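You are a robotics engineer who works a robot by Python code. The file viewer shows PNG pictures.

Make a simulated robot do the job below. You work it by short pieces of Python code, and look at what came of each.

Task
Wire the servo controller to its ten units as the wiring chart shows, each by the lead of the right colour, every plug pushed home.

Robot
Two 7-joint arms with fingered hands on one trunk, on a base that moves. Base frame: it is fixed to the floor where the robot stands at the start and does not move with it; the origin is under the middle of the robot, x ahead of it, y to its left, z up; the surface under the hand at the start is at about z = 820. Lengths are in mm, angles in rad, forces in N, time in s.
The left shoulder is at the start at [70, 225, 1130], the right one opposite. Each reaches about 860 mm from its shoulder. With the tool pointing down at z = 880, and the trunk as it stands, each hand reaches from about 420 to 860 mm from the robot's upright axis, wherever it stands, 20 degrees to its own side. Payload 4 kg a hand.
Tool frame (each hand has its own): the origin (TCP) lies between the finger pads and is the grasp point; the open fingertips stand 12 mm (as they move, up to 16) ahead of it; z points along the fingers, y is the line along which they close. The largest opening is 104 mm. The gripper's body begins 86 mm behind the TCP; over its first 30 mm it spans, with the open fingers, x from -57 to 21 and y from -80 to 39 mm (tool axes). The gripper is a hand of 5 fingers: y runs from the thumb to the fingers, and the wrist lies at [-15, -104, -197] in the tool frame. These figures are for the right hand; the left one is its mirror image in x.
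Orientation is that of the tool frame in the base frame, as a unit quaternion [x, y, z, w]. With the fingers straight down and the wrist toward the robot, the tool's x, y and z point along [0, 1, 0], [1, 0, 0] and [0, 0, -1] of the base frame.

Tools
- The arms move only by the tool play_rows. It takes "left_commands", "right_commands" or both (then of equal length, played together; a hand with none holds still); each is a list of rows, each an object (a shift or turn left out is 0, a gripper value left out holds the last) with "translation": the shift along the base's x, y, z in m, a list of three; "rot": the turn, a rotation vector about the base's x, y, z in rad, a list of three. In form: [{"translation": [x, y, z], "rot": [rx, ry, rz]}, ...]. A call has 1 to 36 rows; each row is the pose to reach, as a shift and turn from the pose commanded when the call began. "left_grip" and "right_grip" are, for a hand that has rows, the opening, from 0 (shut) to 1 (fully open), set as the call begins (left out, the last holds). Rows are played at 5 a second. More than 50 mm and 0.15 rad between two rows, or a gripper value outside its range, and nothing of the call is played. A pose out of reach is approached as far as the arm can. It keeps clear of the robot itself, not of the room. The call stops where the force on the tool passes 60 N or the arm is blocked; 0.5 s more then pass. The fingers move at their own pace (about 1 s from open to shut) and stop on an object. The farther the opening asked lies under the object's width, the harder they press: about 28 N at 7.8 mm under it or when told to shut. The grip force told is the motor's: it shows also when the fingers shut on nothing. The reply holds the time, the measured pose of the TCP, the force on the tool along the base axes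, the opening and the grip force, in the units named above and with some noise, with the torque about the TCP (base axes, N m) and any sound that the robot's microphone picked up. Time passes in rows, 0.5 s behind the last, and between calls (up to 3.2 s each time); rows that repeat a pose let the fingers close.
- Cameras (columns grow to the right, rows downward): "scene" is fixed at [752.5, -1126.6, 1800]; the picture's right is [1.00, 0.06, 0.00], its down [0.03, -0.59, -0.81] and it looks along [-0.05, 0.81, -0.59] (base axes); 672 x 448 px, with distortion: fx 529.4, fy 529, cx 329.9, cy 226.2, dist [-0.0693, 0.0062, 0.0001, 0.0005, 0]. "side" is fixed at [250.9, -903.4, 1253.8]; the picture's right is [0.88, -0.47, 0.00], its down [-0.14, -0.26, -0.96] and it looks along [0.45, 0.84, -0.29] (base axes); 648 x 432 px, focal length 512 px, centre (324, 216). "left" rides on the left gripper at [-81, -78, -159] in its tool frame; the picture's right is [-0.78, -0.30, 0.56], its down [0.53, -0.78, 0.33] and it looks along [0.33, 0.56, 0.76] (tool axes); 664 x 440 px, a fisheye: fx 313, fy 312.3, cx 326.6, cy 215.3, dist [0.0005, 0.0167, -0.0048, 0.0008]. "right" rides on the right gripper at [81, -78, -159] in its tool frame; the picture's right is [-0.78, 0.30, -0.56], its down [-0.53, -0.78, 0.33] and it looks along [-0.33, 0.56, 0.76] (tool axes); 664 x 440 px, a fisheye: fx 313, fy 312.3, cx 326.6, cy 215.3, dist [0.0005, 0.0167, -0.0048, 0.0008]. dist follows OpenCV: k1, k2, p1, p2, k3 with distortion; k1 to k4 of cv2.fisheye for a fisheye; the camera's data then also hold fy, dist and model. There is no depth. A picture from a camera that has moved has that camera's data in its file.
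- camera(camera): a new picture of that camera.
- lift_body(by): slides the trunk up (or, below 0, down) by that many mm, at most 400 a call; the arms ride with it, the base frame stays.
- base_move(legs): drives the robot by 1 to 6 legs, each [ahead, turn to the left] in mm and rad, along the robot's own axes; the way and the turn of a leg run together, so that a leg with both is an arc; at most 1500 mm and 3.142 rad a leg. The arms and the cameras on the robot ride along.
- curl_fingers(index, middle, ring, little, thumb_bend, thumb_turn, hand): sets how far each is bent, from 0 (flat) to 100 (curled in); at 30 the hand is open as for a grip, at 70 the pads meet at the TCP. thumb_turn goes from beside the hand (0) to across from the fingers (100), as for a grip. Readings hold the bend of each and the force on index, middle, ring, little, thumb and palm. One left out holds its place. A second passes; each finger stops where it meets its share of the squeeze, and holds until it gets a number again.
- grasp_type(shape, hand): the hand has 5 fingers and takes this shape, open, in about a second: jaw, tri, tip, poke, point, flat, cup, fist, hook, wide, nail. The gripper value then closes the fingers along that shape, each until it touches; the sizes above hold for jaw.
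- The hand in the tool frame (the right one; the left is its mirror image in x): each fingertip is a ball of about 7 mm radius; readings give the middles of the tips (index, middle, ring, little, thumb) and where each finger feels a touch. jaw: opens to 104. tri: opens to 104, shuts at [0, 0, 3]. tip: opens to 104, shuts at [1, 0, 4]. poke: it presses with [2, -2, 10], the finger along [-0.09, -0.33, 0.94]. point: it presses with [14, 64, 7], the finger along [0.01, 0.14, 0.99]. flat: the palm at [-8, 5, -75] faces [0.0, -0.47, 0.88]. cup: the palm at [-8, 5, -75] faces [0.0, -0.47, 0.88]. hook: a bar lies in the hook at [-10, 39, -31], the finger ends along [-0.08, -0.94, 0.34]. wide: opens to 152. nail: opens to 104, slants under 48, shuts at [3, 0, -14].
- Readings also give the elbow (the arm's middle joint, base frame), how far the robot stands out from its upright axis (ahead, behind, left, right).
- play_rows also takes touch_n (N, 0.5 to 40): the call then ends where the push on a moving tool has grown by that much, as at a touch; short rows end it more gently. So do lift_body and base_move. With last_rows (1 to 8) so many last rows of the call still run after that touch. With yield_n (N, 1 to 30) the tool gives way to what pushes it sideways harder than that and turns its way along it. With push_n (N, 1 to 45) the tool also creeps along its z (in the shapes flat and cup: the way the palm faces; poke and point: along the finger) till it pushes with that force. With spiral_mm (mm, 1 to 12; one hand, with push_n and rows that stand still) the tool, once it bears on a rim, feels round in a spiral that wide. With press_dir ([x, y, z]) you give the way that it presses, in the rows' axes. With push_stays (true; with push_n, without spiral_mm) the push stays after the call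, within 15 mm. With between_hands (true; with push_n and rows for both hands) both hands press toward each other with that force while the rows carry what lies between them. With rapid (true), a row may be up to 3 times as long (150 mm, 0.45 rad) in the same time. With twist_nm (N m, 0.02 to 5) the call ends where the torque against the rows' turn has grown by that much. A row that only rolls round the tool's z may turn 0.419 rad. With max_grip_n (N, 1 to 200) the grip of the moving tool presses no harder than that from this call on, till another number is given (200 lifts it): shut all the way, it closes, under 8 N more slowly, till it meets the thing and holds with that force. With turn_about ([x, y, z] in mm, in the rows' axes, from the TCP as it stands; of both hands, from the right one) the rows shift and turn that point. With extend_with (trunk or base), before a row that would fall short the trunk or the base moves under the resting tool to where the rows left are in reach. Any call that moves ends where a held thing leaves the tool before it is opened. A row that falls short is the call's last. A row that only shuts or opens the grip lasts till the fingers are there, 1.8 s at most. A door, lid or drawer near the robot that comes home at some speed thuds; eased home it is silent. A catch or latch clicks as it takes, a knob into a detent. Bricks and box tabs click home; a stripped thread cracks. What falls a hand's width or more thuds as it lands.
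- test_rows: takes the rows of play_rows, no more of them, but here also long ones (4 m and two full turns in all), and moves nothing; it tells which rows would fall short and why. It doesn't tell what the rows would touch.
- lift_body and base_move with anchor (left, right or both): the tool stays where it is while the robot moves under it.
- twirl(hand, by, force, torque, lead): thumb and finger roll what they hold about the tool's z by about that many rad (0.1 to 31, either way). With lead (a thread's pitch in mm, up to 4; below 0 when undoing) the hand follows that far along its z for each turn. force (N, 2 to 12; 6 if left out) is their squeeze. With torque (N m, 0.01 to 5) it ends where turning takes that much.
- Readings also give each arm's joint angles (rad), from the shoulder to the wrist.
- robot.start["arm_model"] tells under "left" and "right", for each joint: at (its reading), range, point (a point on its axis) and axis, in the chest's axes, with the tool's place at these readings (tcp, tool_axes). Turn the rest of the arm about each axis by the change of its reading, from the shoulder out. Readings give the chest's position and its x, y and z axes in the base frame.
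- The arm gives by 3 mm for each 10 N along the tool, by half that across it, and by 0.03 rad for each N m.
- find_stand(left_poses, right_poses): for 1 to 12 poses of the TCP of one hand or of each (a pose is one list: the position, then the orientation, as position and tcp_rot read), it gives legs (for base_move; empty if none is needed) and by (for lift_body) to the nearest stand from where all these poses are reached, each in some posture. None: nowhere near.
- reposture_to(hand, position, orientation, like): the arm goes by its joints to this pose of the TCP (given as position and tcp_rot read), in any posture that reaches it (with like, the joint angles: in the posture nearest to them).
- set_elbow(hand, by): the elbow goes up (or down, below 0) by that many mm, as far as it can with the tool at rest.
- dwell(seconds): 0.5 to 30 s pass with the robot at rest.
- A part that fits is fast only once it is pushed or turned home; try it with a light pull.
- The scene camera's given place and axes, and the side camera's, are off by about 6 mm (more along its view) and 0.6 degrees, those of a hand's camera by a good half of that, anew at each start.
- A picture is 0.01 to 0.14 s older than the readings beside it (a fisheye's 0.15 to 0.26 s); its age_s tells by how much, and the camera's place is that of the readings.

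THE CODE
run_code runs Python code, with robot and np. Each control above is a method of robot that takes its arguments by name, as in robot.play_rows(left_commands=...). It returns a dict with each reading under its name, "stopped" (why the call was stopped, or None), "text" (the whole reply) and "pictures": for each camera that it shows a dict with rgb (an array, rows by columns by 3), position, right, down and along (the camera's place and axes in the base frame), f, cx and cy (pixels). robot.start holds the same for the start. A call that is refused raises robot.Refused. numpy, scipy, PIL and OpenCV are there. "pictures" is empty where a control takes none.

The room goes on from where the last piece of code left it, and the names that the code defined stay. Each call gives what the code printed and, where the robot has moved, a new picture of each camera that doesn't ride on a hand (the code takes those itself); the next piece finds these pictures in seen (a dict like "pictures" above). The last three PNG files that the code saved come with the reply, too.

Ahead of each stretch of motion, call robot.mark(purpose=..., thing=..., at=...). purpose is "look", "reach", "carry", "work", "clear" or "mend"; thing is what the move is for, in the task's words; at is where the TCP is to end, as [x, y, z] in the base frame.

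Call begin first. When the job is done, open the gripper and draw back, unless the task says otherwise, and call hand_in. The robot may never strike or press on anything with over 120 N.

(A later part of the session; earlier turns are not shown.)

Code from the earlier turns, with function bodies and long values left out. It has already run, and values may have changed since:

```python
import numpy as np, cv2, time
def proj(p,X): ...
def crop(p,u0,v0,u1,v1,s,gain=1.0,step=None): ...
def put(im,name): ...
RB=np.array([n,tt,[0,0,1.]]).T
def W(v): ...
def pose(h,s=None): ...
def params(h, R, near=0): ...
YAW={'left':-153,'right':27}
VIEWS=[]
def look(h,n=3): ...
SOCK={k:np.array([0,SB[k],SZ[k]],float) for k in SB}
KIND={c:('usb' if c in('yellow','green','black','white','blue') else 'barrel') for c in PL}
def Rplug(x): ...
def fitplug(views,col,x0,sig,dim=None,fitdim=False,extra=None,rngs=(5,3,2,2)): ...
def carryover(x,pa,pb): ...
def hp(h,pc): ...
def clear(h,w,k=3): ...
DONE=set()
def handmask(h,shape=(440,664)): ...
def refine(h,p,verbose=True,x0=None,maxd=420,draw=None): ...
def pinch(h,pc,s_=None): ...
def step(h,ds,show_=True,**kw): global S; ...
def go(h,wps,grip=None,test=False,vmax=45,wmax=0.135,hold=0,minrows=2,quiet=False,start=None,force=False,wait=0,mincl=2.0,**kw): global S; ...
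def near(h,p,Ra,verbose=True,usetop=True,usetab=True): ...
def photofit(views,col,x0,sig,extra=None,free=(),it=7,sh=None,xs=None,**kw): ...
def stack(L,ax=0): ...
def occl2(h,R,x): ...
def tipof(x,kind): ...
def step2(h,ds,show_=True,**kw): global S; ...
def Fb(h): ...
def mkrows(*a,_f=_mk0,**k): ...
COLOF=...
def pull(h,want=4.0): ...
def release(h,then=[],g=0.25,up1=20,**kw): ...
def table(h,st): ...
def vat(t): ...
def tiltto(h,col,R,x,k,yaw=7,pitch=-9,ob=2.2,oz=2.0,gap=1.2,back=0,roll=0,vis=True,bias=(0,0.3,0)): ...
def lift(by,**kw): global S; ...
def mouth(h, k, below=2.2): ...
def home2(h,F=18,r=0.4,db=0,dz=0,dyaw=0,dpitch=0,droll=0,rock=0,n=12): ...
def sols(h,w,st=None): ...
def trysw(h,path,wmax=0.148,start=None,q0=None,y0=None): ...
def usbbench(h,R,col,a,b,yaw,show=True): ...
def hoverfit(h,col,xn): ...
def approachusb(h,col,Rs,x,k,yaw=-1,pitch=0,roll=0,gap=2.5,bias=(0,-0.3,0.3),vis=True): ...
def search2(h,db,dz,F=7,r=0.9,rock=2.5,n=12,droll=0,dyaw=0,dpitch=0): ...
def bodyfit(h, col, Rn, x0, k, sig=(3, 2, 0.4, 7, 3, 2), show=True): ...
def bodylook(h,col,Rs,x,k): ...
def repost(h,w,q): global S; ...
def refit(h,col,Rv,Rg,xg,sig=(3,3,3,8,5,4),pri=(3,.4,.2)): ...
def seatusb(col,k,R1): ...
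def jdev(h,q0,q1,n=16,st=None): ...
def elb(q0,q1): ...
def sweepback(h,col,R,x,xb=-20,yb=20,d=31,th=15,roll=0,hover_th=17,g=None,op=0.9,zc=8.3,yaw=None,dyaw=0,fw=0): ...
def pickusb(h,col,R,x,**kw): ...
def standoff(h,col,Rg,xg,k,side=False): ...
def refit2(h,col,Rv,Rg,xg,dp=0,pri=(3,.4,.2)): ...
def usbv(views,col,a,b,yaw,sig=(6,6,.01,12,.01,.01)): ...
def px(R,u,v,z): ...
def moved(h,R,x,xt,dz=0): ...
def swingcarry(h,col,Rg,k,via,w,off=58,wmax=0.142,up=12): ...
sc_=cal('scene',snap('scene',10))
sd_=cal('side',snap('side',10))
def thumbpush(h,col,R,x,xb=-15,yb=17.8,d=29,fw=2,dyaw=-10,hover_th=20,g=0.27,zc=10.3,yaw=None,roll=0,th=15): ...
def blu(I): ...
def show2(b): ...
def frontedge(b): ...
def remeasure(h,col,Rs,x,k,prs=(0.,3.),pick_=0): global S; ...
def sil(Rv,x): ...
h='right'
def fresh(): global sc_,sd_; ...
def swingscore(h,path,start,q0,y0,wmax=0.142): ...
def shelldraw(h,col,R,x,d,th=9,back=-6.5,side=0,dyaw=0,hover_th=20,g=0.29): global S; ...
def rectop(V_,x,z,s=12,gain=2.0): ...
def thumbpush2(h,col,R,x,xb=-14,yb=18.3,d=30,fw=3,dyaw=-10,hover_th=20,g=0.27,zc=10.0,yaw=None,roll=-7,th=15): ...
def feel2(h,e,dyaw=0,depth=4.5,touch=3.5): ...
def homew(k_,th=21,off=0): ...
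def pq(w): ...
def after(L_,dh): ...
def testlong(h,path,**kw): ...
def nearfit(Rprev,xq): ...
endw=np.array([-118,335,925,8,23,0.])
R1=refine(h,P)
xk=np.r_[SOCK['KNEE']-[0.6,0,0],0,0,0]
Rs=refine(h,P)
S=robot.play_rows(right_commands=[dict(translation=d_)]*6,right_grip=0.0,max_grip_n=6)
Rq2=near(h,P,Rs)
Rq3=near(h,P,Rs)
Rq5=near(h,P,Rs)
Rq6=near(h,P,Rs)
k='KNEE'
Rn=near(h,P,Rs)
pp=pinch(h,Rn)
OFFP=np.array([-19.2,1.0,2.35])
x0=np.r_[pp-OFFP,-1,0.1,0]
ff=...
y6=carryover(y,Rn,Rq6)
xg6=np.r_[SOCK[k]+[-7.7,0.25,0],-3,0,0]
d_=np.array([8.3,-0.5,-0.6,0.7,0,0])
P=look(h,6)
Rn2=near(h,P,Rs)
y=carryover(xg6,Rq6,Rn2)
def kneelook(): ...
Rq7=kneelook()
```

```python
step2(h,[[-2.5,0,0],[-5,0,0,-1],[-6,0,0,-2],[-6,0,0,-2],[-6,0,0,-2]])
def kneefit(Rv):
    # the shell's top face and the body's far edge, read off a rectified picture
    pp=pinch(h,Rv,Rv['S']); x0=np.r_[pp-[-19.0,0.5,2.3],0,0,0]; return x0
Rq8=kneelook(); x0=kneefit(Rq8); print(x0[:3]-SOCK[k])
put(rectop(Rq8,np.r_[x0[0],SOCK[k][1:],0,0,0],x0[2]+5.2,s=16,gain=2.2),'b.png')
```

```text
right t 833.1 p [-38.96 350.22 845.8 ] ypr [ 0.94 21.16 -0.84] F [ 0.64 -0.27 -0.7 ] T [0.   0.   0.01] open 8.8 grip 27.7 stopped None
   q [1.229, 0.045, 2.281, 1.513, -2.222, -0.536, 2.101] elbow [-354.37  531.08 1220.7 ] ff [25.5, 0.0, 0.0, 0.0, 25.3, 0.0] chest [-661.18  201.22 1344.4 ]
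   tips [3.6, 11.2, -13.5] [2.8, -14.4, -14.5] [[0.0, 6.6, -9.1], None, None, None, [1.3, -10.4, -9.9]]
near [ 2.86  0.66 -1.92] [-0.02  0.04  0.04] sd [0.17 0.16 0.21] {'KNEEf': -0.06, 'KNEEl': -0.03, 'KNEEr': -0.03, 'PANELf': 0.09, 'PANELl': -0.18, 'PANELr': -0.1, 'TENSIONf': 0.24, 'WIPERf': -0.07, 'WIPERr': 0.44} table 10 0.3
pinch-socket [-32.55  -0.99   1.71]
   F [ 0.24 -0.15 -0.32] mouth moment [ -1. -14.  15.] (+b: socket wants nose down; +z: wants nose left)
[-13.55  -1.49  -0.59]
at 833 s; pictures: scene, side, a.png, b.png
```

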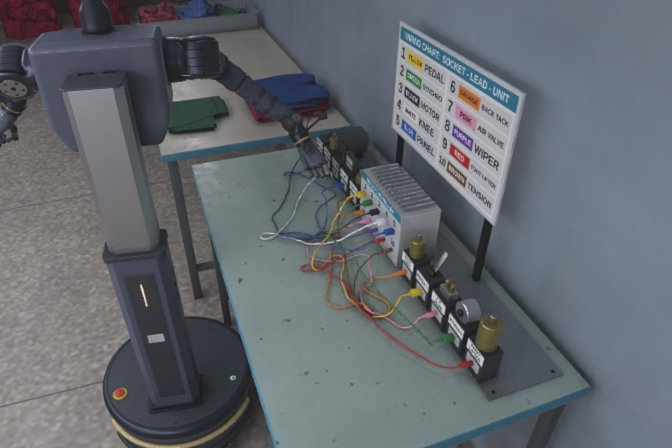

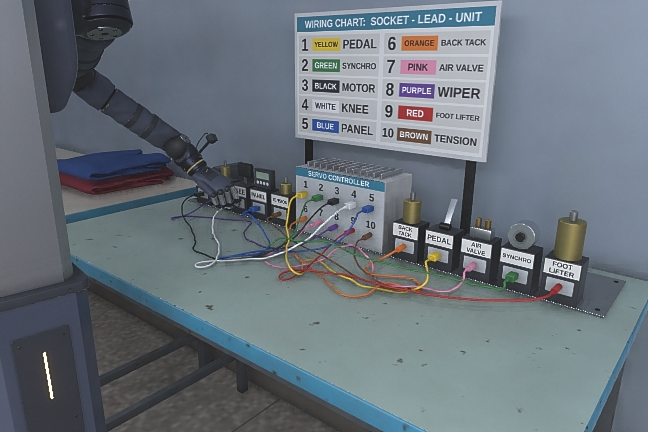

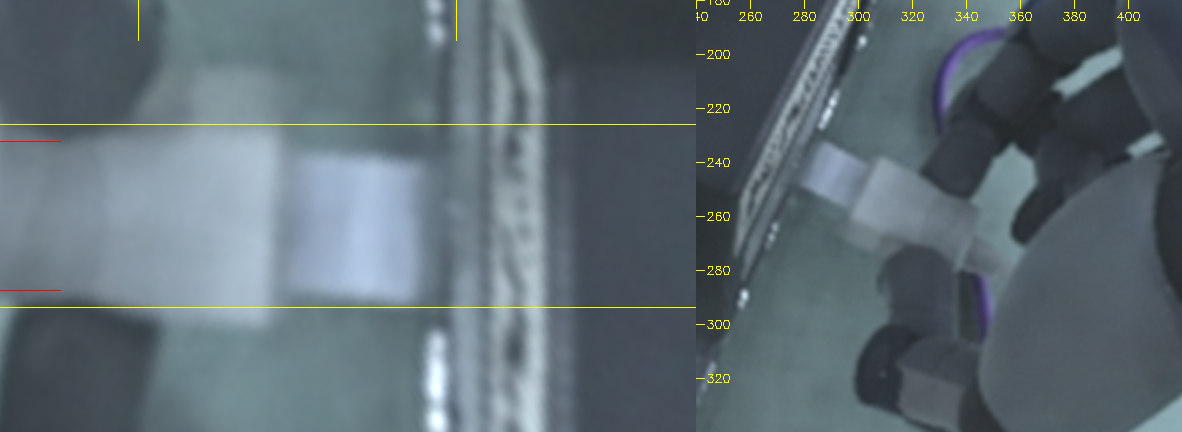

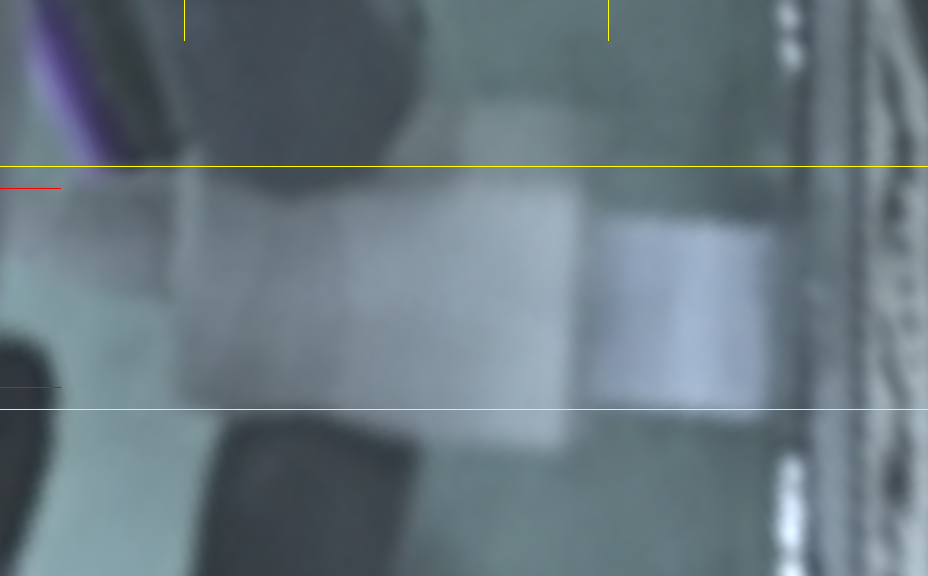

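```python
print('tcp now',hp(h,Rq8)[0],'in socket',hp(h,Rq6)[0],[hp(h,v)[0].round(1) for v in (Rq2,Rq3,Rq5,Rn2,Rq7)])
step2(h,[[0.6,0.7,0.2],[1.2,1.2,0.4],[1.2,1.2,0.4],[1.2,1.2,0.4]])
Rq9=kneelook(); print(hp(h,Rq9)[0])
```

```text
tcp now [-35.86 350.18 844.82] in socket [-31.09 351.45 845.38] [array([-20.1, 351.4, 845.4]), array([-22.2, 352.4, 845.8]), array([-24.6, 351.3, 846. ]), array([-37.2, 349.9, 846.9]), array([-31.7, 349.5, 845. ])]
right t 834.0 p [-38.34 351.16 847.8 ] ypr [ 0.94 21.16 -0.84] F [-0.08  0.58  0.8 ] T [-0.02  0.01  0.04] open 8.8 grip 28.4 stopped None
   q [1.23, 0.047, 2.279, 1.51, -2.224, -0.539, 2.1] elbow [-350.3   531.97 1221.  ] ff [25.5, 0.1, 0.0, 0.0, 25.4, 0.1] chest [-661.41  201.21 1344.4 ]
   tips [3.6, 11.2, -13.5] [2.8, -14.4, -14.5] [[0.5, 7.5, -8.4], None, None, None, [1.1, -9.6, -8.6]]
near [ 3.19 -1.03 -3.86] [-0.01  0.08  0.  ] sd [0.19 0.17 0.25] {'KNEEf': -0.05, 'KNEEl': -0.02, 'KNEEr': -0.02, 'PANELf': 0.12, 'PANELl': -0.37, 'PANELr': -0.18, 'TENSIONf': 0.2, 'WIPERf': -0.19, 'WIPERr': 0.57} table 9 0.59
pinch-socket [-31.22  -0.24   2.61]
   F [ 0.04 -0.49 -0.47] mouth moment [-23.  -8.  56.] (+b: socket wants nose down; +z: wants nose left)
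[-34.51 350.93 845.73]
at 834 s; pictures: scene, side, a.png
```

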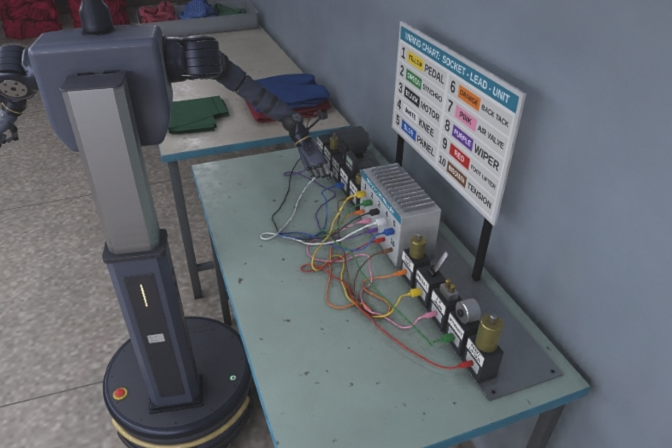

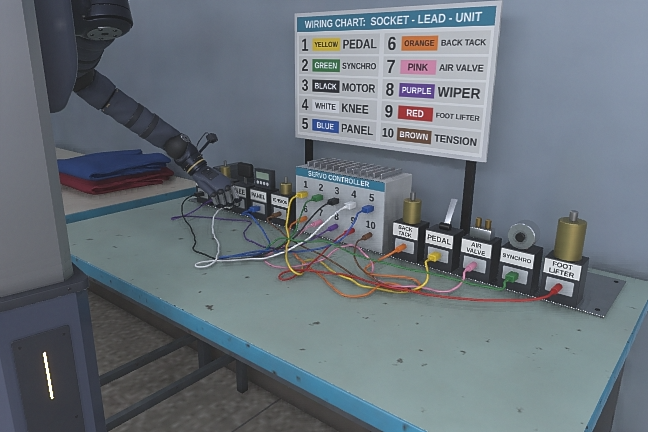

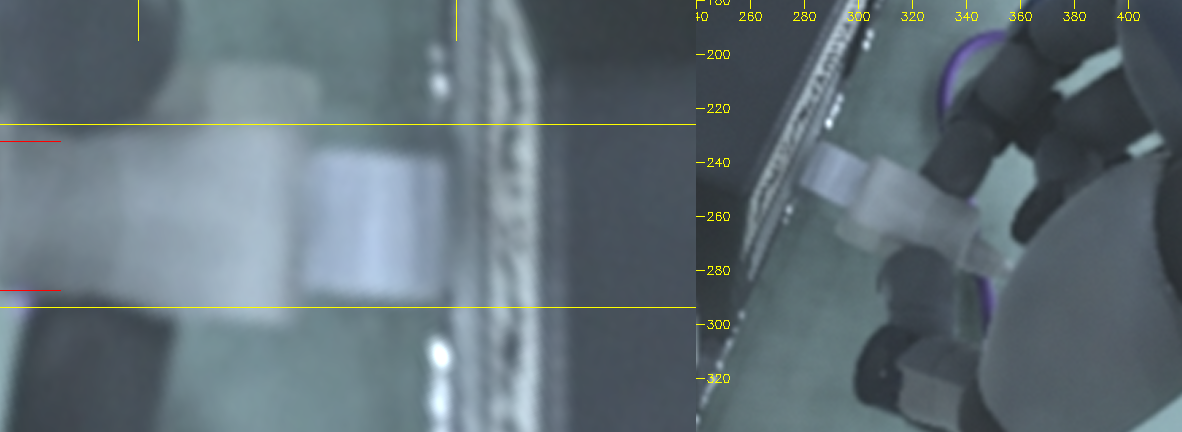

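```python
c=np.array([0,0.55,-0.7]); ds=[c*.6,c]+[c+[a,0,0] for a in np.arange(1,8.1,1.0)]; ds+=[ds[-1]]*2
step(h,ds,touch_n=3)
Rq10=kneelook(); print(hp(h,Rq10)[0])
```

```text
right t 836.0 p [-34.68 352.1  847.4 ] ypr [ 0.45 21.24 -0.89] F [-0.06  0.89 -1.2 ] T [0.02 0.02 0.01] open 8.8 grip 28.0 stopped stopped in row 7 (right hand): the force on the tool changed by as much as was asked; the commanded pose now lies on the row's line, as far along as the tool got
   q [1.222, 0.052, 2.269, 1.492, -2.222, -0.559, 2.108] elbow [-347.86  531.58 1220.4 ] ff [26.0, 0.0, 0.0, 0.0, 26.1, 0.1] chest [-661.37  201.3  1344.4 ]
   tips [3.2, 11.7, -13.0] [2.8, -14.4, -14.5] [[0.0, 6.3, -8.6], None, None, None, [-0.3, -9.5, -8.7]]
   >> stopped in row 7 (right hand): the force on the tool changed by as much as was asked; the commanded pose now lies on the row's line, as far along as the tool got
near [ 2.59  0.27 -3.05] [0.03 0.04 0.05] sd [0.17 0.17 0.24] {'KNEEf': -0.05, 'KNEEl': 0.05, 'KNEEr': -0.05, 'PANELf': 0.14, 'PANELl': -0.63, 'PANELr': -0.16, 'TENSIONf': 0.32, 'WIPERf': -0.04, 'WIPERr': 0.51} table 10 0.57
pinch-socket [-28.04   0.31   1.93]
   F [-0.06  0.89 -1.2 ] mouth moment [ 33. -11. -16.] (+b: socket wants nose down; +z: wants nose left)
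[-31.26 351.72 845.35]
at 836 s; pictures: scene, side, a.png
```

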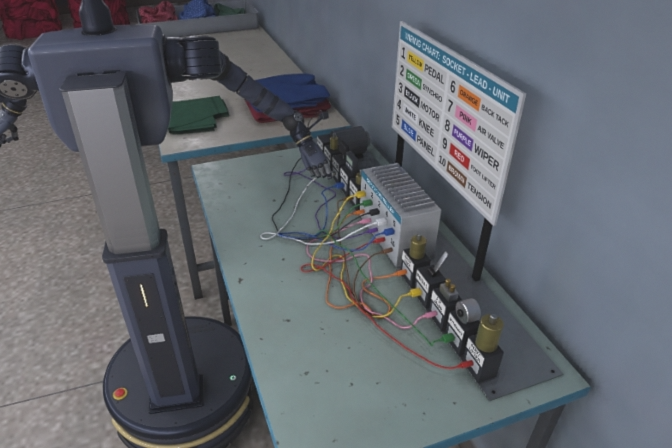

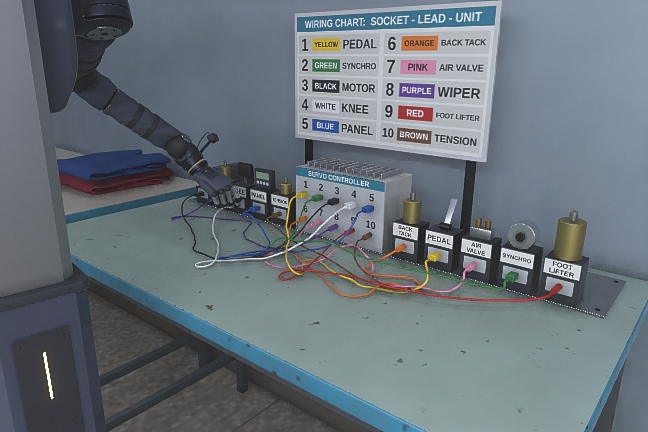

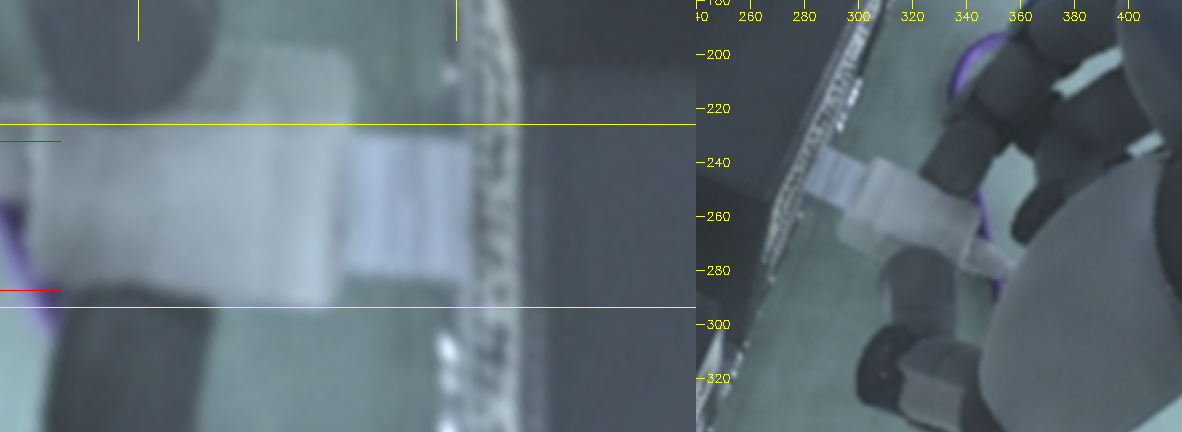

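```python
home2(h,F=7.5,r=0.25,db=-0.3,dz=-0.7,dyaw=0.8,rock=1.2,n=9)
Rq11=kneelook(); print(hp(h,Rq11)[0])
```

```text
right t 838.0 p [-30.48 351.51 845.2 ] ypr [ 1.39 20.8  -0.85] F [-7.04 -0.71  0.6 ] T [ 0.02 -0.04 -0.01] open 9.1 grip 27.8 stopped None
   q [1.215, 0.065, 2.265, 1.478, -2.213, -0.557, 2.08] elbow [-344.19  529.48 1216.3 ] ff [27.6, 0.1, 0.0, 0.1, 26.8, 0.0] chest [-662.85  199.86 1345.9 ]
   tips [3.2, 11.7, -13.0] [2.8, -14.4, -14.5] [[0.0, 6.3, -8.2], None, None, None, [-0.4, -9.5, -8.7]]
near [ 2.82  0.87 -3.02] [ 0.03 -0.   -0.01] sd [0.17 0.17 0.22] {'KNEEf': -0.08, 'KNEEl': -0.03, 'KNEEr': -0.07, 'PANELf': 0.37, 'PANELl': 0.02, 'PANELr': -0.2, 'TENSIONf': 0.27, 'WIPERf': -0.11, 'WIPERr': 0.54} table 7 0.49
pinch-socket [-24.15  -0.68   1.16]
   F [-6.29 -0.55  0.64] mouth moment [ 9. 50. -6.] (+b: socket wants nose down; +z: wants nose left)
[-27.44 350.74 844.57]
at 838 s; pictures: scene, side, a.png
```

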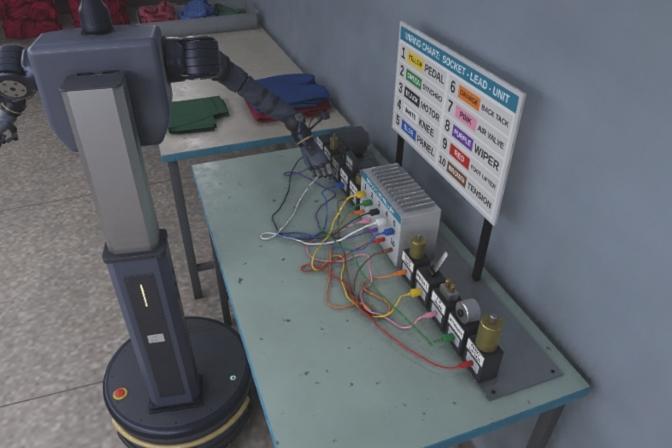

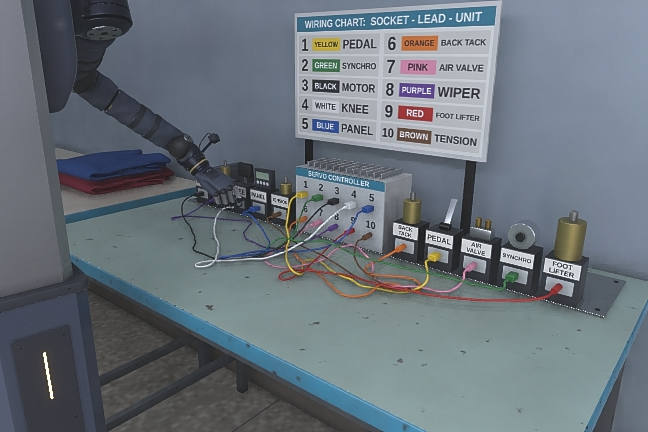

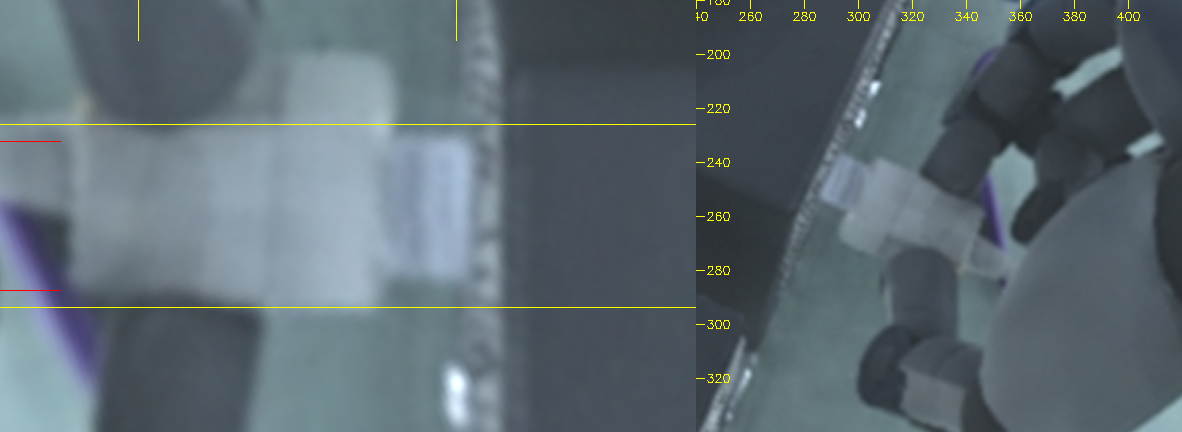

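```python
ok=home2(h,F=18,r=0.2,db=-0.5,dz=0.5,dyaw=0.3,dpitch=-1,rock=1.0,n=13); print('snap',ok)
Rq12=kneelook(); print(hp(h,Rq12)[0])
```

```text
right t 840.8 p [-20.38 349.72 847.4 ] ypr [ 1.37 19.96 -0.9 ] F [-19.05  -1.37   1.6 ] T [ 0.03 -0.21 -0.09] open 9.4 grip 27.8 stopped None
   q [1.206, 0.096, 2.251, 1.443, -2.206, -0.583, 2.051] elbow [-336.48  525.88 1218.5 ] ff [28.0, 0.0, 0.0, 0.0, 28.4, 0.1] chest [-665.43  201.72 1344.8 ]
   tips [3.2, 11.7, -13.0] [0.7, -13.7, -14.6] [[0.7, 8.0, -10.2], None, None, None, [-1.4, -9.8, -13.1]]
   >> heard: snap
snap True
near [ 0.34  0.29 -3.54] [ 0.01 -0.05  0.04] sd [0.16 0.16 0.26] {'KNEEf': 0.07, 'KNEEl': -0.08, 'KNEEr': 0.05, 'PANELf': 0.05, 'PANELl': -0.49, 'PANELr': -0.07, 'TENSIONf': -0.01, 'WIPERf': -0.01, 'WIPERr': 0.11} table 4 0.54
pinch-socket [-17.66  -2.98   1.32]
   F [-17.34  -0.07   2.41] mouth moment [  27.   25. -109.] (+b: socket wants nose down; +z: wants nose left)
[-20.15 348.82 845.01]
at 841 s; pictures: scene, side, a.png
```

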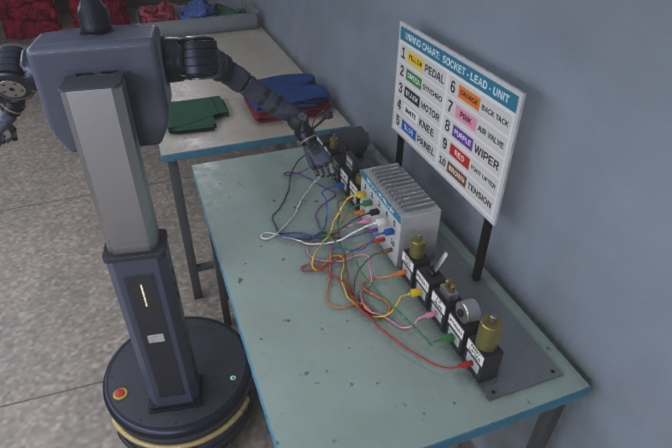

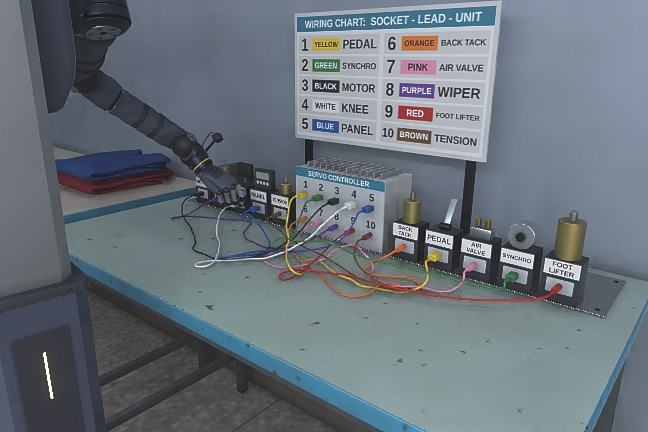

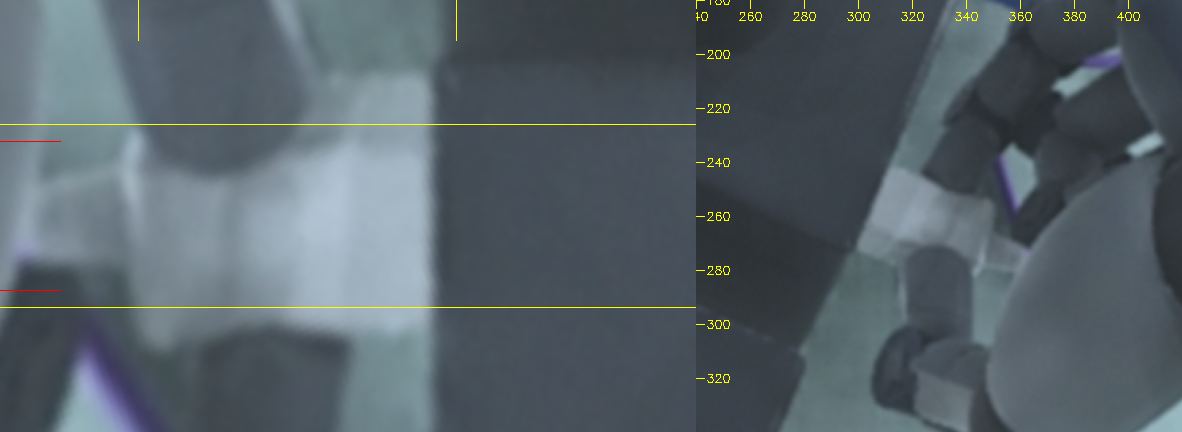

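```python
d_=np.array([0,1.5,0.7,-1.0,0,0]); step2(h,[d_*.33,d_*.66,d_,d_,d_],push_n=15,press_dir=(RB@[1,0,0]).tolist())
Rq13=kneelook(); print(hp(h,Rq13)[0])
```

```text
right t 842.0 p [-20.35 350.04 847.7 ] ypr [ 0.36 19.66 -1.02] F [-14.5   -1.67   0.3 ] T [ 0.01 -0.13 -0.09] open 9.3 grip 27.7 stopped None
   q [1.206, 0.094, 2.244, 1.438, -2.203, -0.607, 2.063] elbow [-336.48  525.88 1218.5 ] ff [27.9, 0.1, 0.0, 0.1, 26.5, 0.0] chest [-663.19  200.33 1344.4 ]
   tips [3.2, 11.7, -13.0] [0.7, -13.7, -14.6] [[0.9, 8.0, -10.2], None, None, None, [-0.9, -8.4, -12.9]]
near [ 1.33 -1.25 -3.65] [ 0.01 -0.    0.02] sd [0.24 0.2  0.26] {'KNEEf': 0.04, 'KNEEr': 0.03, 'PANELf': 0.07, 'PANELl': -0.36, 'PANELr': -0.1, 'TENSIONf': 0.04, 'WIPERf': -1.63, 'WIPERr': 0.16} table 4 0.49
pinch-socket [-17.34  -2.61   1.85]
   F [-15.03  -2.09  -0.17] mouth moment [-15.  35. -77.] (+b: socket wants nose down; +z: wants nose left)
[-19.9  349.14 845.53]
at 842 s; pictures: scene, side, a.png
```

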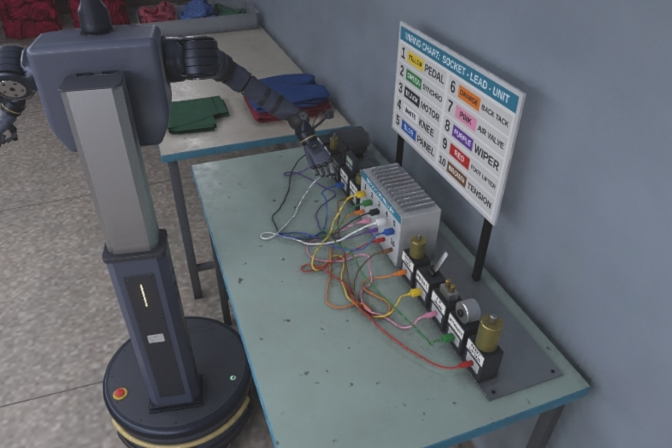

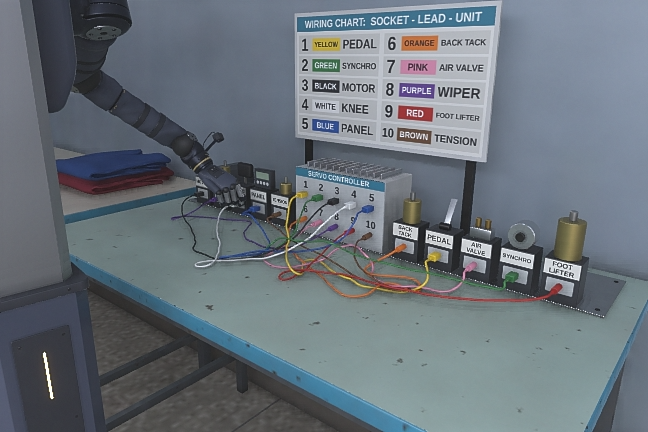

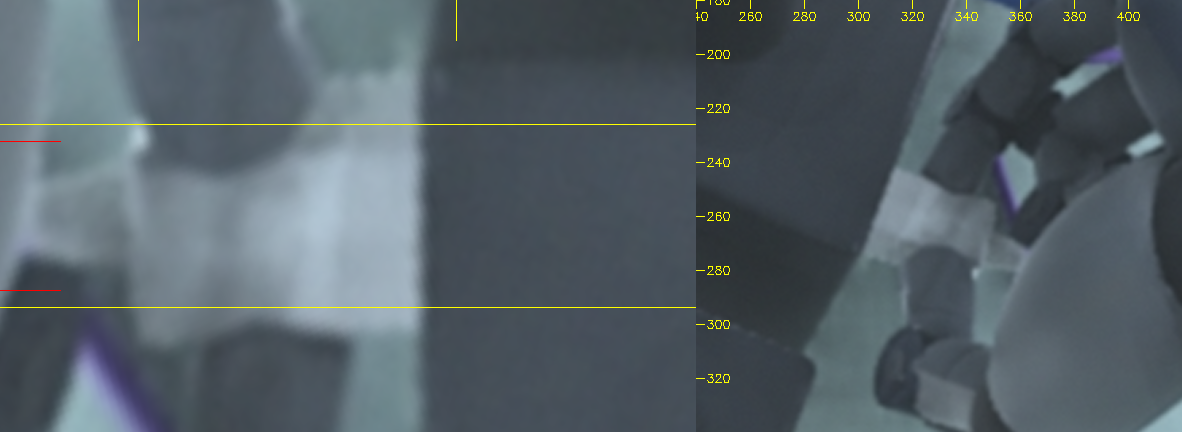

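```python
pull(h,3.8)
Rq14=kneelook(); print(hp(h,Rq14)[0])
```

```text
right t 844.0 p [-22.98 351.26 845.6 ] ypr [ 0.56 19.98 -0.64] F [ 5.69 -1.44 -0.4 ] T [ 0.03  0.01 -0.04] open 8.9 grip 28.2 stopped None
   q [1.211, 0.077, 2.244, 1.463, -2.189, -0.592, 2.054] elbow [-344.3   526.92 1219.  ] ff [26.1, 0.0, 0.0, 0.0, 24.1, 0.0] chest [-660.38  200.55 1345.  ]
   tips [2.8, 10.7, -13.2] [2.9, -14.2, -15.4] [[2.6, 7.1, -10.4], None, None, None, [2.1, -9.8, -13.3]]
pull: force -15.0 -> 4.6 moved [-2.63  1.22 -2.1 ]
near [ 1.33 -1.7  -2.99] [-0.03  0.02  0.06] sd [0.23 0.17 0.26] {'KNEEf': 0.04, 'KNEEl': -0.02, 'KNEEr': -0.01, 'PANELf': 0.09, 'PANELl': -0.47, 'PANELr': -0.11, 'TENSIONf': 0.05, 'WIPERf': -1.63, 'WIPERr': 0.3} table 7 0.5
pinch-socket [-18.99  -0.11   2.27]
   F [ 4.6  -1.62 -0.08] mouth moment [  7. -47.  -3.] (+b: socket wants nose down; +z: wants nose left)
[-22.14 350.94 845.19]
at 844 s; pictures: scene, side, a.png
```

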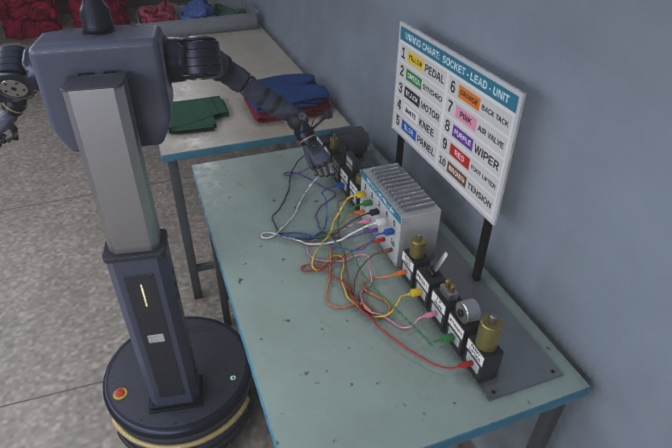

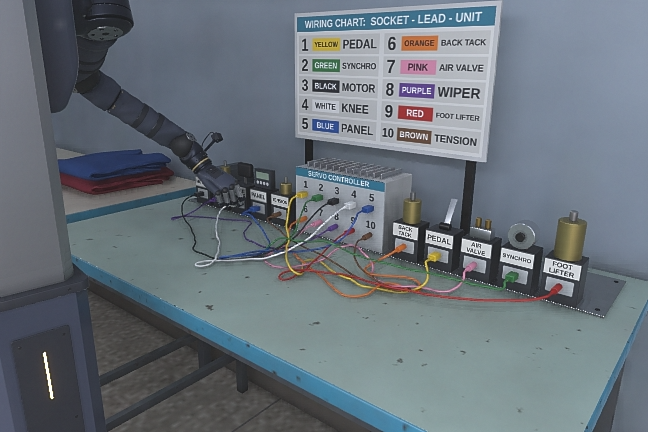

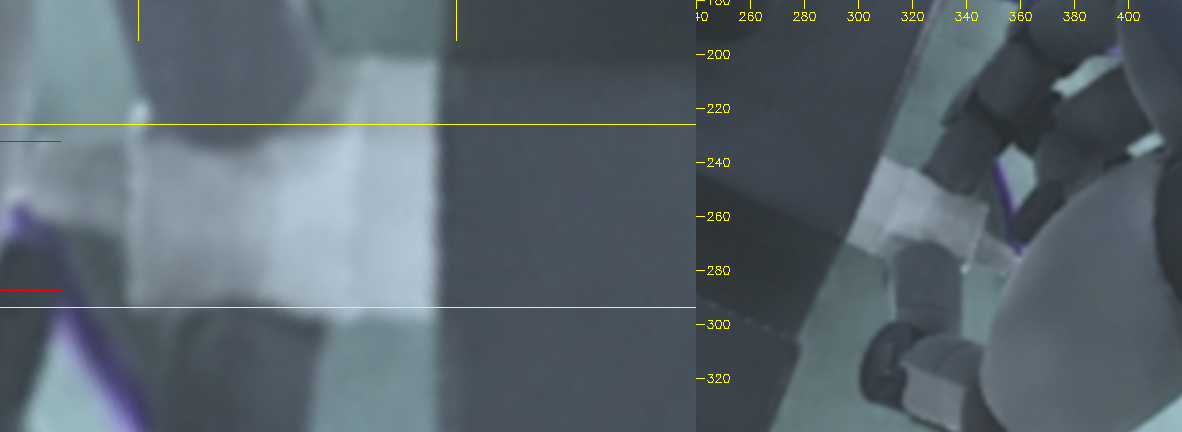

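```python
step(h,[[2.2,-0.3,0],[4.2,-0.5,0]]); print(Fb(h))
DONE.add('KNEE')
robot.mark(purpose='clear',thing='white plug in KNEE',at=W(endw[:3]).tolist())
release(h,then=[endw],g=0.29,hold=1)
P=look(h,10); R2=refine(h,P); R2['h']=h; R2['S']=P['S']
f_=seatusb('white','KNEE',R2)
L=[rectop(v,np.r_[SOCK[k_]-[0.6,0,0],0,0,0],SOCK[k_][2]+6.2,s=9,gain=1.7) for v,k_ in ((R1,'KNEE'),(R2,'KNEE'),(R2,'PANEL'))]
put(np.hstack(L),'a.png'); put(crop(R2,0,0,664,440,2,1.4,100),'b.png')
```

```text
right t 844.7 p [-22.68 350.7  845.6 ] ypr [ 0.55 19.85 -0.73] F [-2.41 -0.82  0.2 ] T [-0.05 -0.01 -0.04] open 8.5 grip 27.7 stopped None
   q [1.208, 0.082, 2.243, 1.454, -2.187, -0.597, 2.051] elbow [-342.09  526.74 1218.1 ] ff [26.2, 0.0, 0.0, 0.0, 25.2, 0.1] chest [-661.72  200.47 1344.5 ]
   tips [3.9, 11.8, -12.4] [1.6, -13.8, -14.9] [[1.0, 7.1, -11.4], None, None, None, [0.8, -8.9, -12.8]]
[-2.41 -0.82  0.2 ]
right t 847.6 p [-117.48  335.41  926.1 ] ypr [ 8.08 23.13 -0.33] F [0.49 0.12 0.1 ] T [0.01 0.02 0.01] open 30.2 grip 0.0 stopped None
   q [1.576, -0.049, 2.494, 2.035, -2.342, -0.112, 2.028] elbow [-380.68  563.54 1332.7 ] ff [0.0, 0.0, 0.1, 0.1, 0.1, 0.0] chest [-661.14  200.55 1344.2 ]
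refine n 334 ['KNEE', 'MOTOR', 'PANEL', 'TENSION', 'WIPER', 'ctrl'] [ 2.36 -0.09 -3.21] [-0.15  0.09  0.05] sd [0.27 0.28 0.2 ] med 0.11 bias [-0.03  0.  ]
seat white KNEE gap -0.07 [ 1.55 -0.84 -0.38] 3.3
at 848 s; pictures: scene, side, a.png, b.png
```

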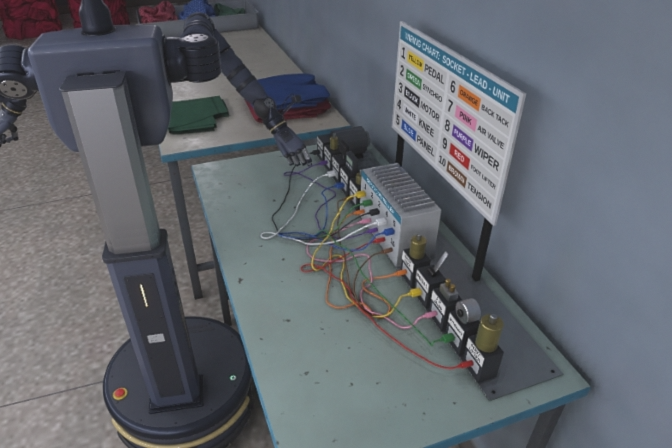

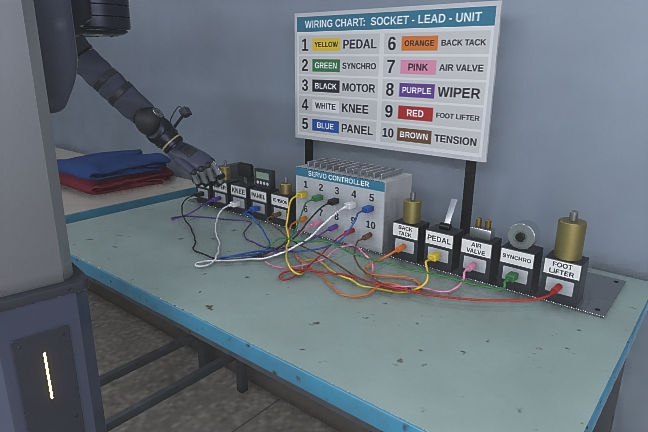

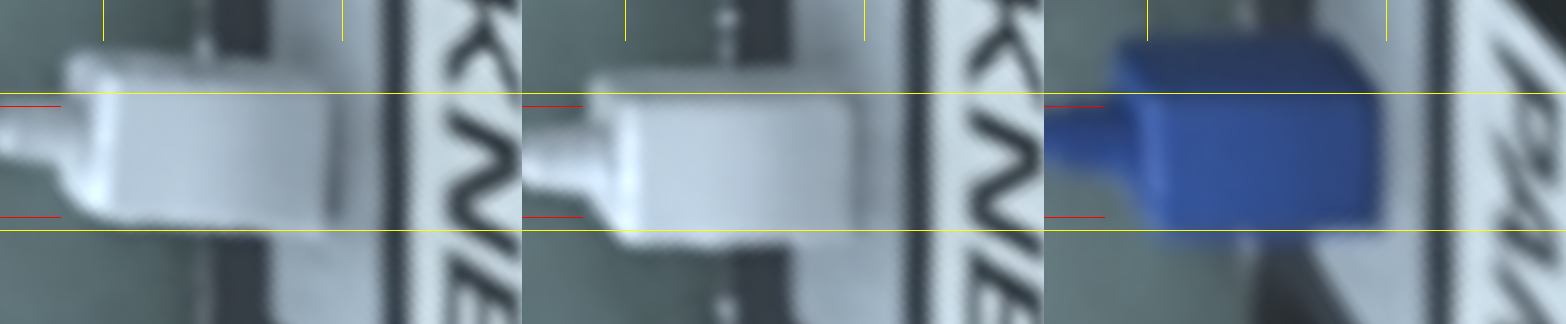

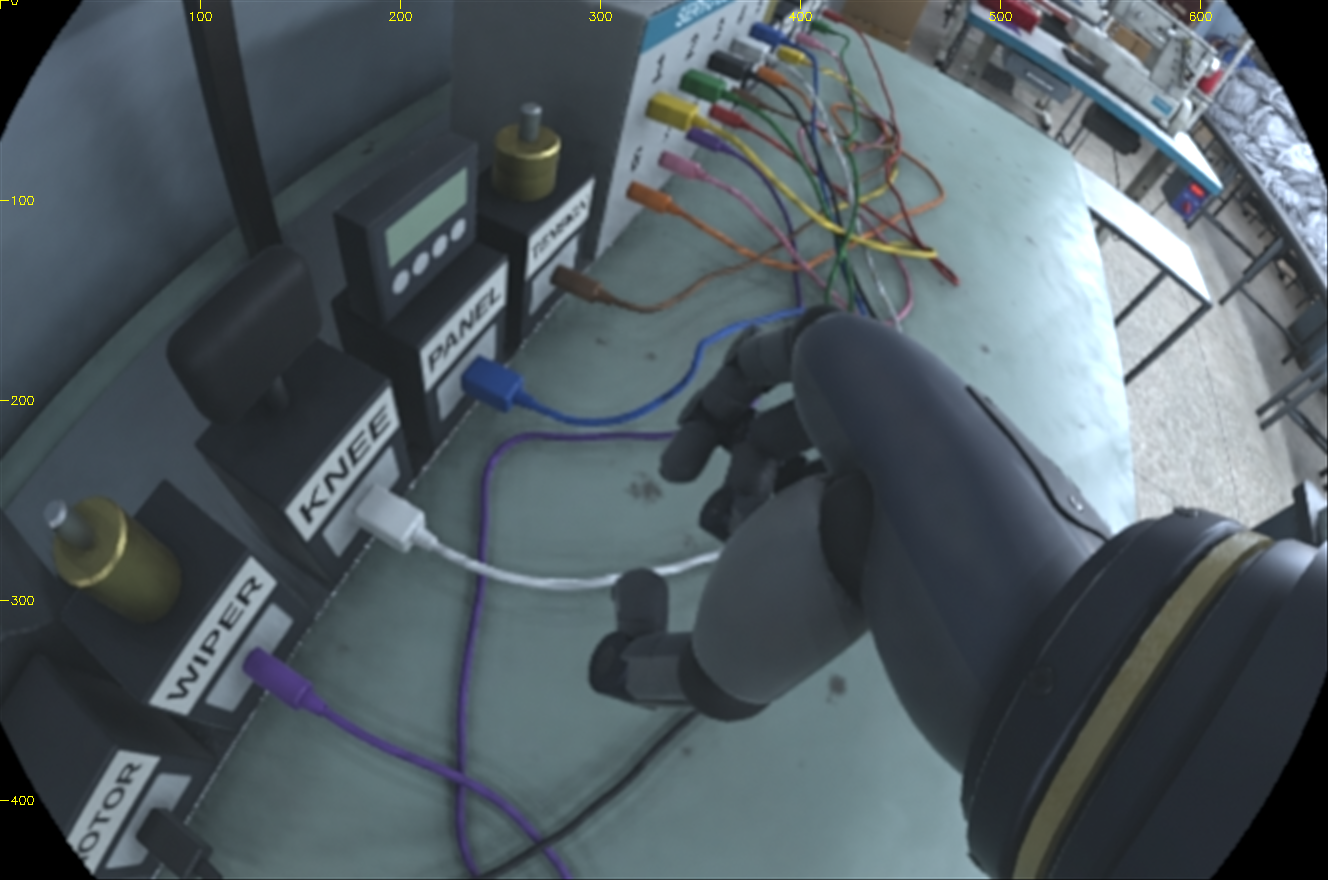

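```python
fresh()
import io,contextlib
res_={}
for k_ in ['1','2','3','4','5','6','7','8','9','10','PEDAL','SYNCHRO','MOTOR','KNEE','PANEL','BACK','AIR','WIPER','FOOT','TENSION']:
    c_=COLOF[k_]; x0=np.r_[SOCK[k_],0,0,0]; o_=[]
    for vs in ([(sd_,None,1),(sc_,None,1)],[(R2,handmask(h),1)]):
        try:
            uv=proj(vs[0][0],W(SOCK[k_]-[13,0,0]))
            if len(vs)==1 and (SOCK[k_][1]<-70): o_.append(None); continue
            f_=fitplug(vs,c_,x0,[3,.5,.5,1,1,.01],rngs=(3,2,2)); o_.append((round(float(SOCK[k_][0]-f_['x'][0]),1),f_['n']))
        except Exception as ex: o_.append('x')
    print(k_,c_,o_)
put(crop(sd_,185,160,600,320,3.4,1.15,50),'a.png')
print(S['left_opening'],S['right_opening'],clear(h,np.r_[pose(h)[0],params(h,pose(h)[1],0)],2))
```

```text
1 yellow [(-1.6, 22), (0.6, 27)]
2 green [(-1.3, 22), (0.2, 24)]
3 black [(-0.9, 22), (-0.8, 22)]
4 white [(-0.2, 22), (3.1, 14)]
5 blue [(0.1, 25), None]
6 orange [(2.8, 31), (1.6, 25)]
7 pink [(2.1, 31), (1.8, 23)]
8 purple [(3.2, 31), (2.2, 21)]
9 red [(2.1, 32), (1.7, 19)]
10 brown [(3.0, 33), None]
PEDAL yellow [(0.6, 27), None]
SYNCHRO green [(0.2, 31), None]
MOTOR black [(-0.4, 15), (0.0, 33)]
KNEE white [(-0.2, 22), (0.9, 35)]
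PANEL blue [(-2.2, 22), (0.3, 35)]
BACK orange [(3.0, 34), None]
AIR pink [(2.1, 37), None]
WIPER purple [(3.4, 26), (1.0, 48)]
FOOT red [(2.3, 42), None]
TENSION brown [(1.5, 27), (1.1, 31)]
27.0 30.2 [(115.2, 'tipT', 'KNEE'), (117.0, 'thIP', 'KNEE')]
at 848 s; pictures: a.png
```

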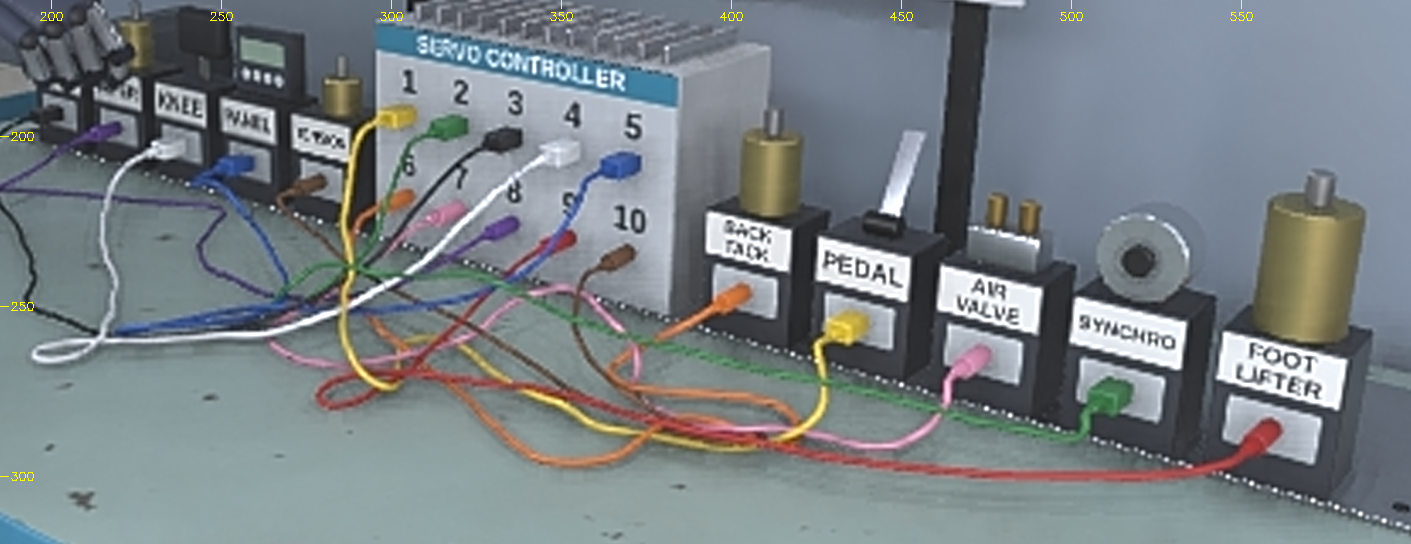

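```python
V682=refine(h,VIEWS[193],verbose=False); V726=refine(h,VIEWS[206],verbose=False)
ims=[]
for v,k_ in [(R2,'WIPER'),(R2,'TENSION'),(R2,'6'),(R2,'7'),(R2,'8'),(R2,'9'),(V682,'6'),(V682,'10'),(V726,'BACK'),(V726,'AIR'),(V726,'FOOT'),(R2,'4')]:
    c=proj(v,W(SOCK[k_]-[12,0,0])); c=np.ravel(c); d=np.linalg.norm(W(SOCK[k_])-v['position']); r=313*30/d; s_=150/r
    im=np.ascontiguousarray(cv2.resize(crop(v,c[0]-r,c[1]-r,c[0]+r,c[1]+r,s_,1.7,1000),(300,300)))
    for a_ in (0,-26.6):
        if KIND[COLOF[k_]]=='barrel':
            t_=np.linspace(0,2*np.pi,40); X=SOCK[k_]+np.c_[np.full(40,a_-0.5),6.2*np.cos(t_),6.2*np.sin(t_)]
            cv2.polylines(im,[np.round((proj(v,W(X))-(c-r))*s_).astype(np.int32)],True,(255,255,0),1)
    cv2.putText(im,k_,(5,290),0,0.7,(255,255,0),2); ims.append(im)
put(np.vstack([np.hstack(ims[i:i+4]) for i in range(0,12,4)]),'a.png')
```

```text
at 848 s; pictures: a.png
```

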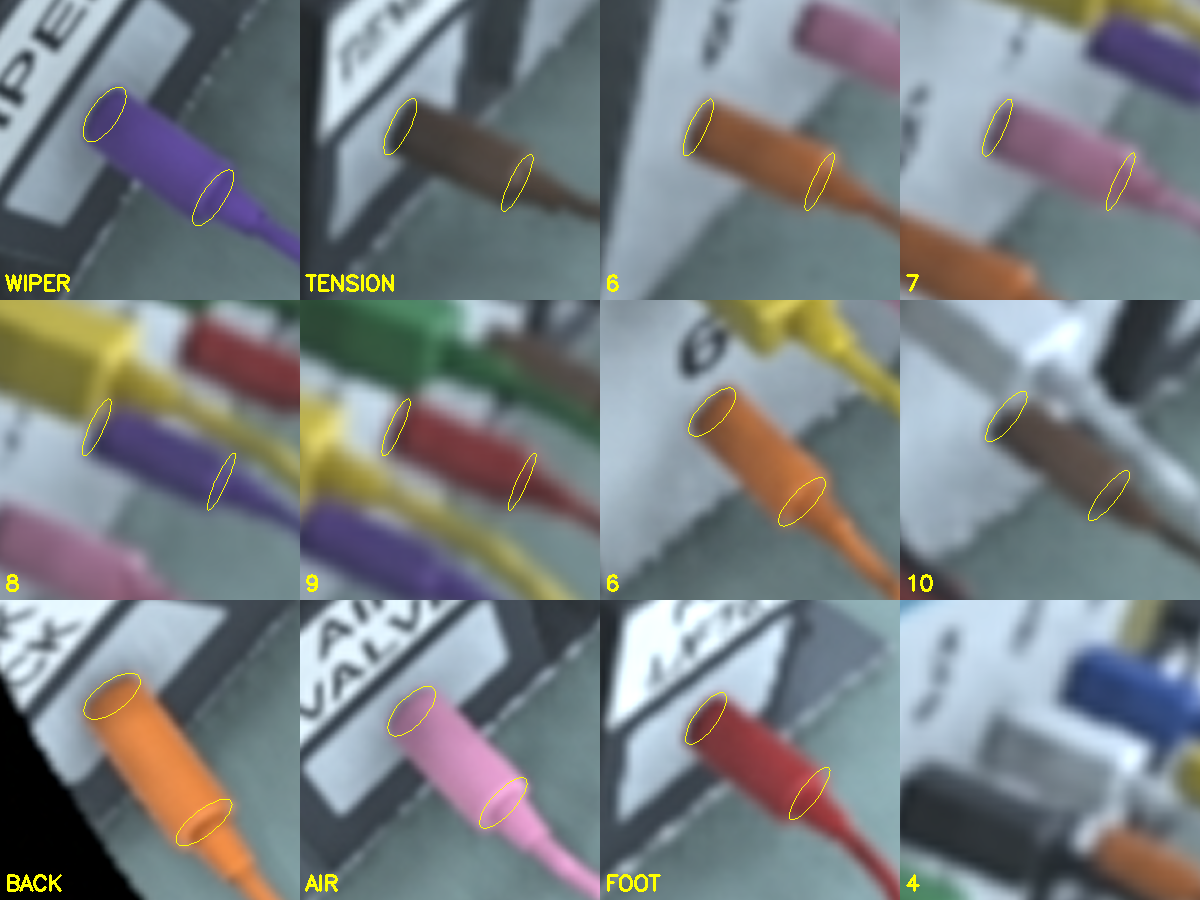

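```python
cands_=[[-160,345,1000,10,28,0],[-150,360,1000,8,30,0],[-140,370,1000,5,30,0]]
for c_ in cands_:
    rows,Pm=mkrows(h,[np.array(c_,float)],YAW[h],vmax=25); tx=robot.test_rows(right_commands=rows)['text'].split('\n')[0]; print(c_,tx[:120],clear(h,np.array(c_,float),1))
    if 'short' not in tx: break
else: raise RuntimeError('no way')
robot.mark(purpose='clear',thing='hand clear of the wired bench',at=W(c_[:3]).tolist())
go(h,[np.array(c_,float)],grip=1.0,vmax=25,hold=1)
fresh(); put(crop(sd_,150,100,620,330,3,1.15,50),'a.png')
```

```text
[-160, 345, 1000, 10, 28, 0] every row is in reach [(172.7, 'thIP', 'WIPERtop')]
right t 849.3 p [-159.27  345.22 1001.5 ] ypr [10.08 27.91  0.05] F [ 0.06  0.41 -0.7 ] T [-0.01 -0.02  0.04] open 93.4 grip 0.1 stopped None
   q [1.78, -0.257, 2.515, 2.299, -2.492, -0.07, 2.238] elbow [-452.16  560.73 1393.7 ] ff [0.0, 0.0, 0.1, 0.1, 0.1, 0.0] chest [-660.16  201.33 1342.4 ]
at 850 s; pictures: scene, side, a.png
```

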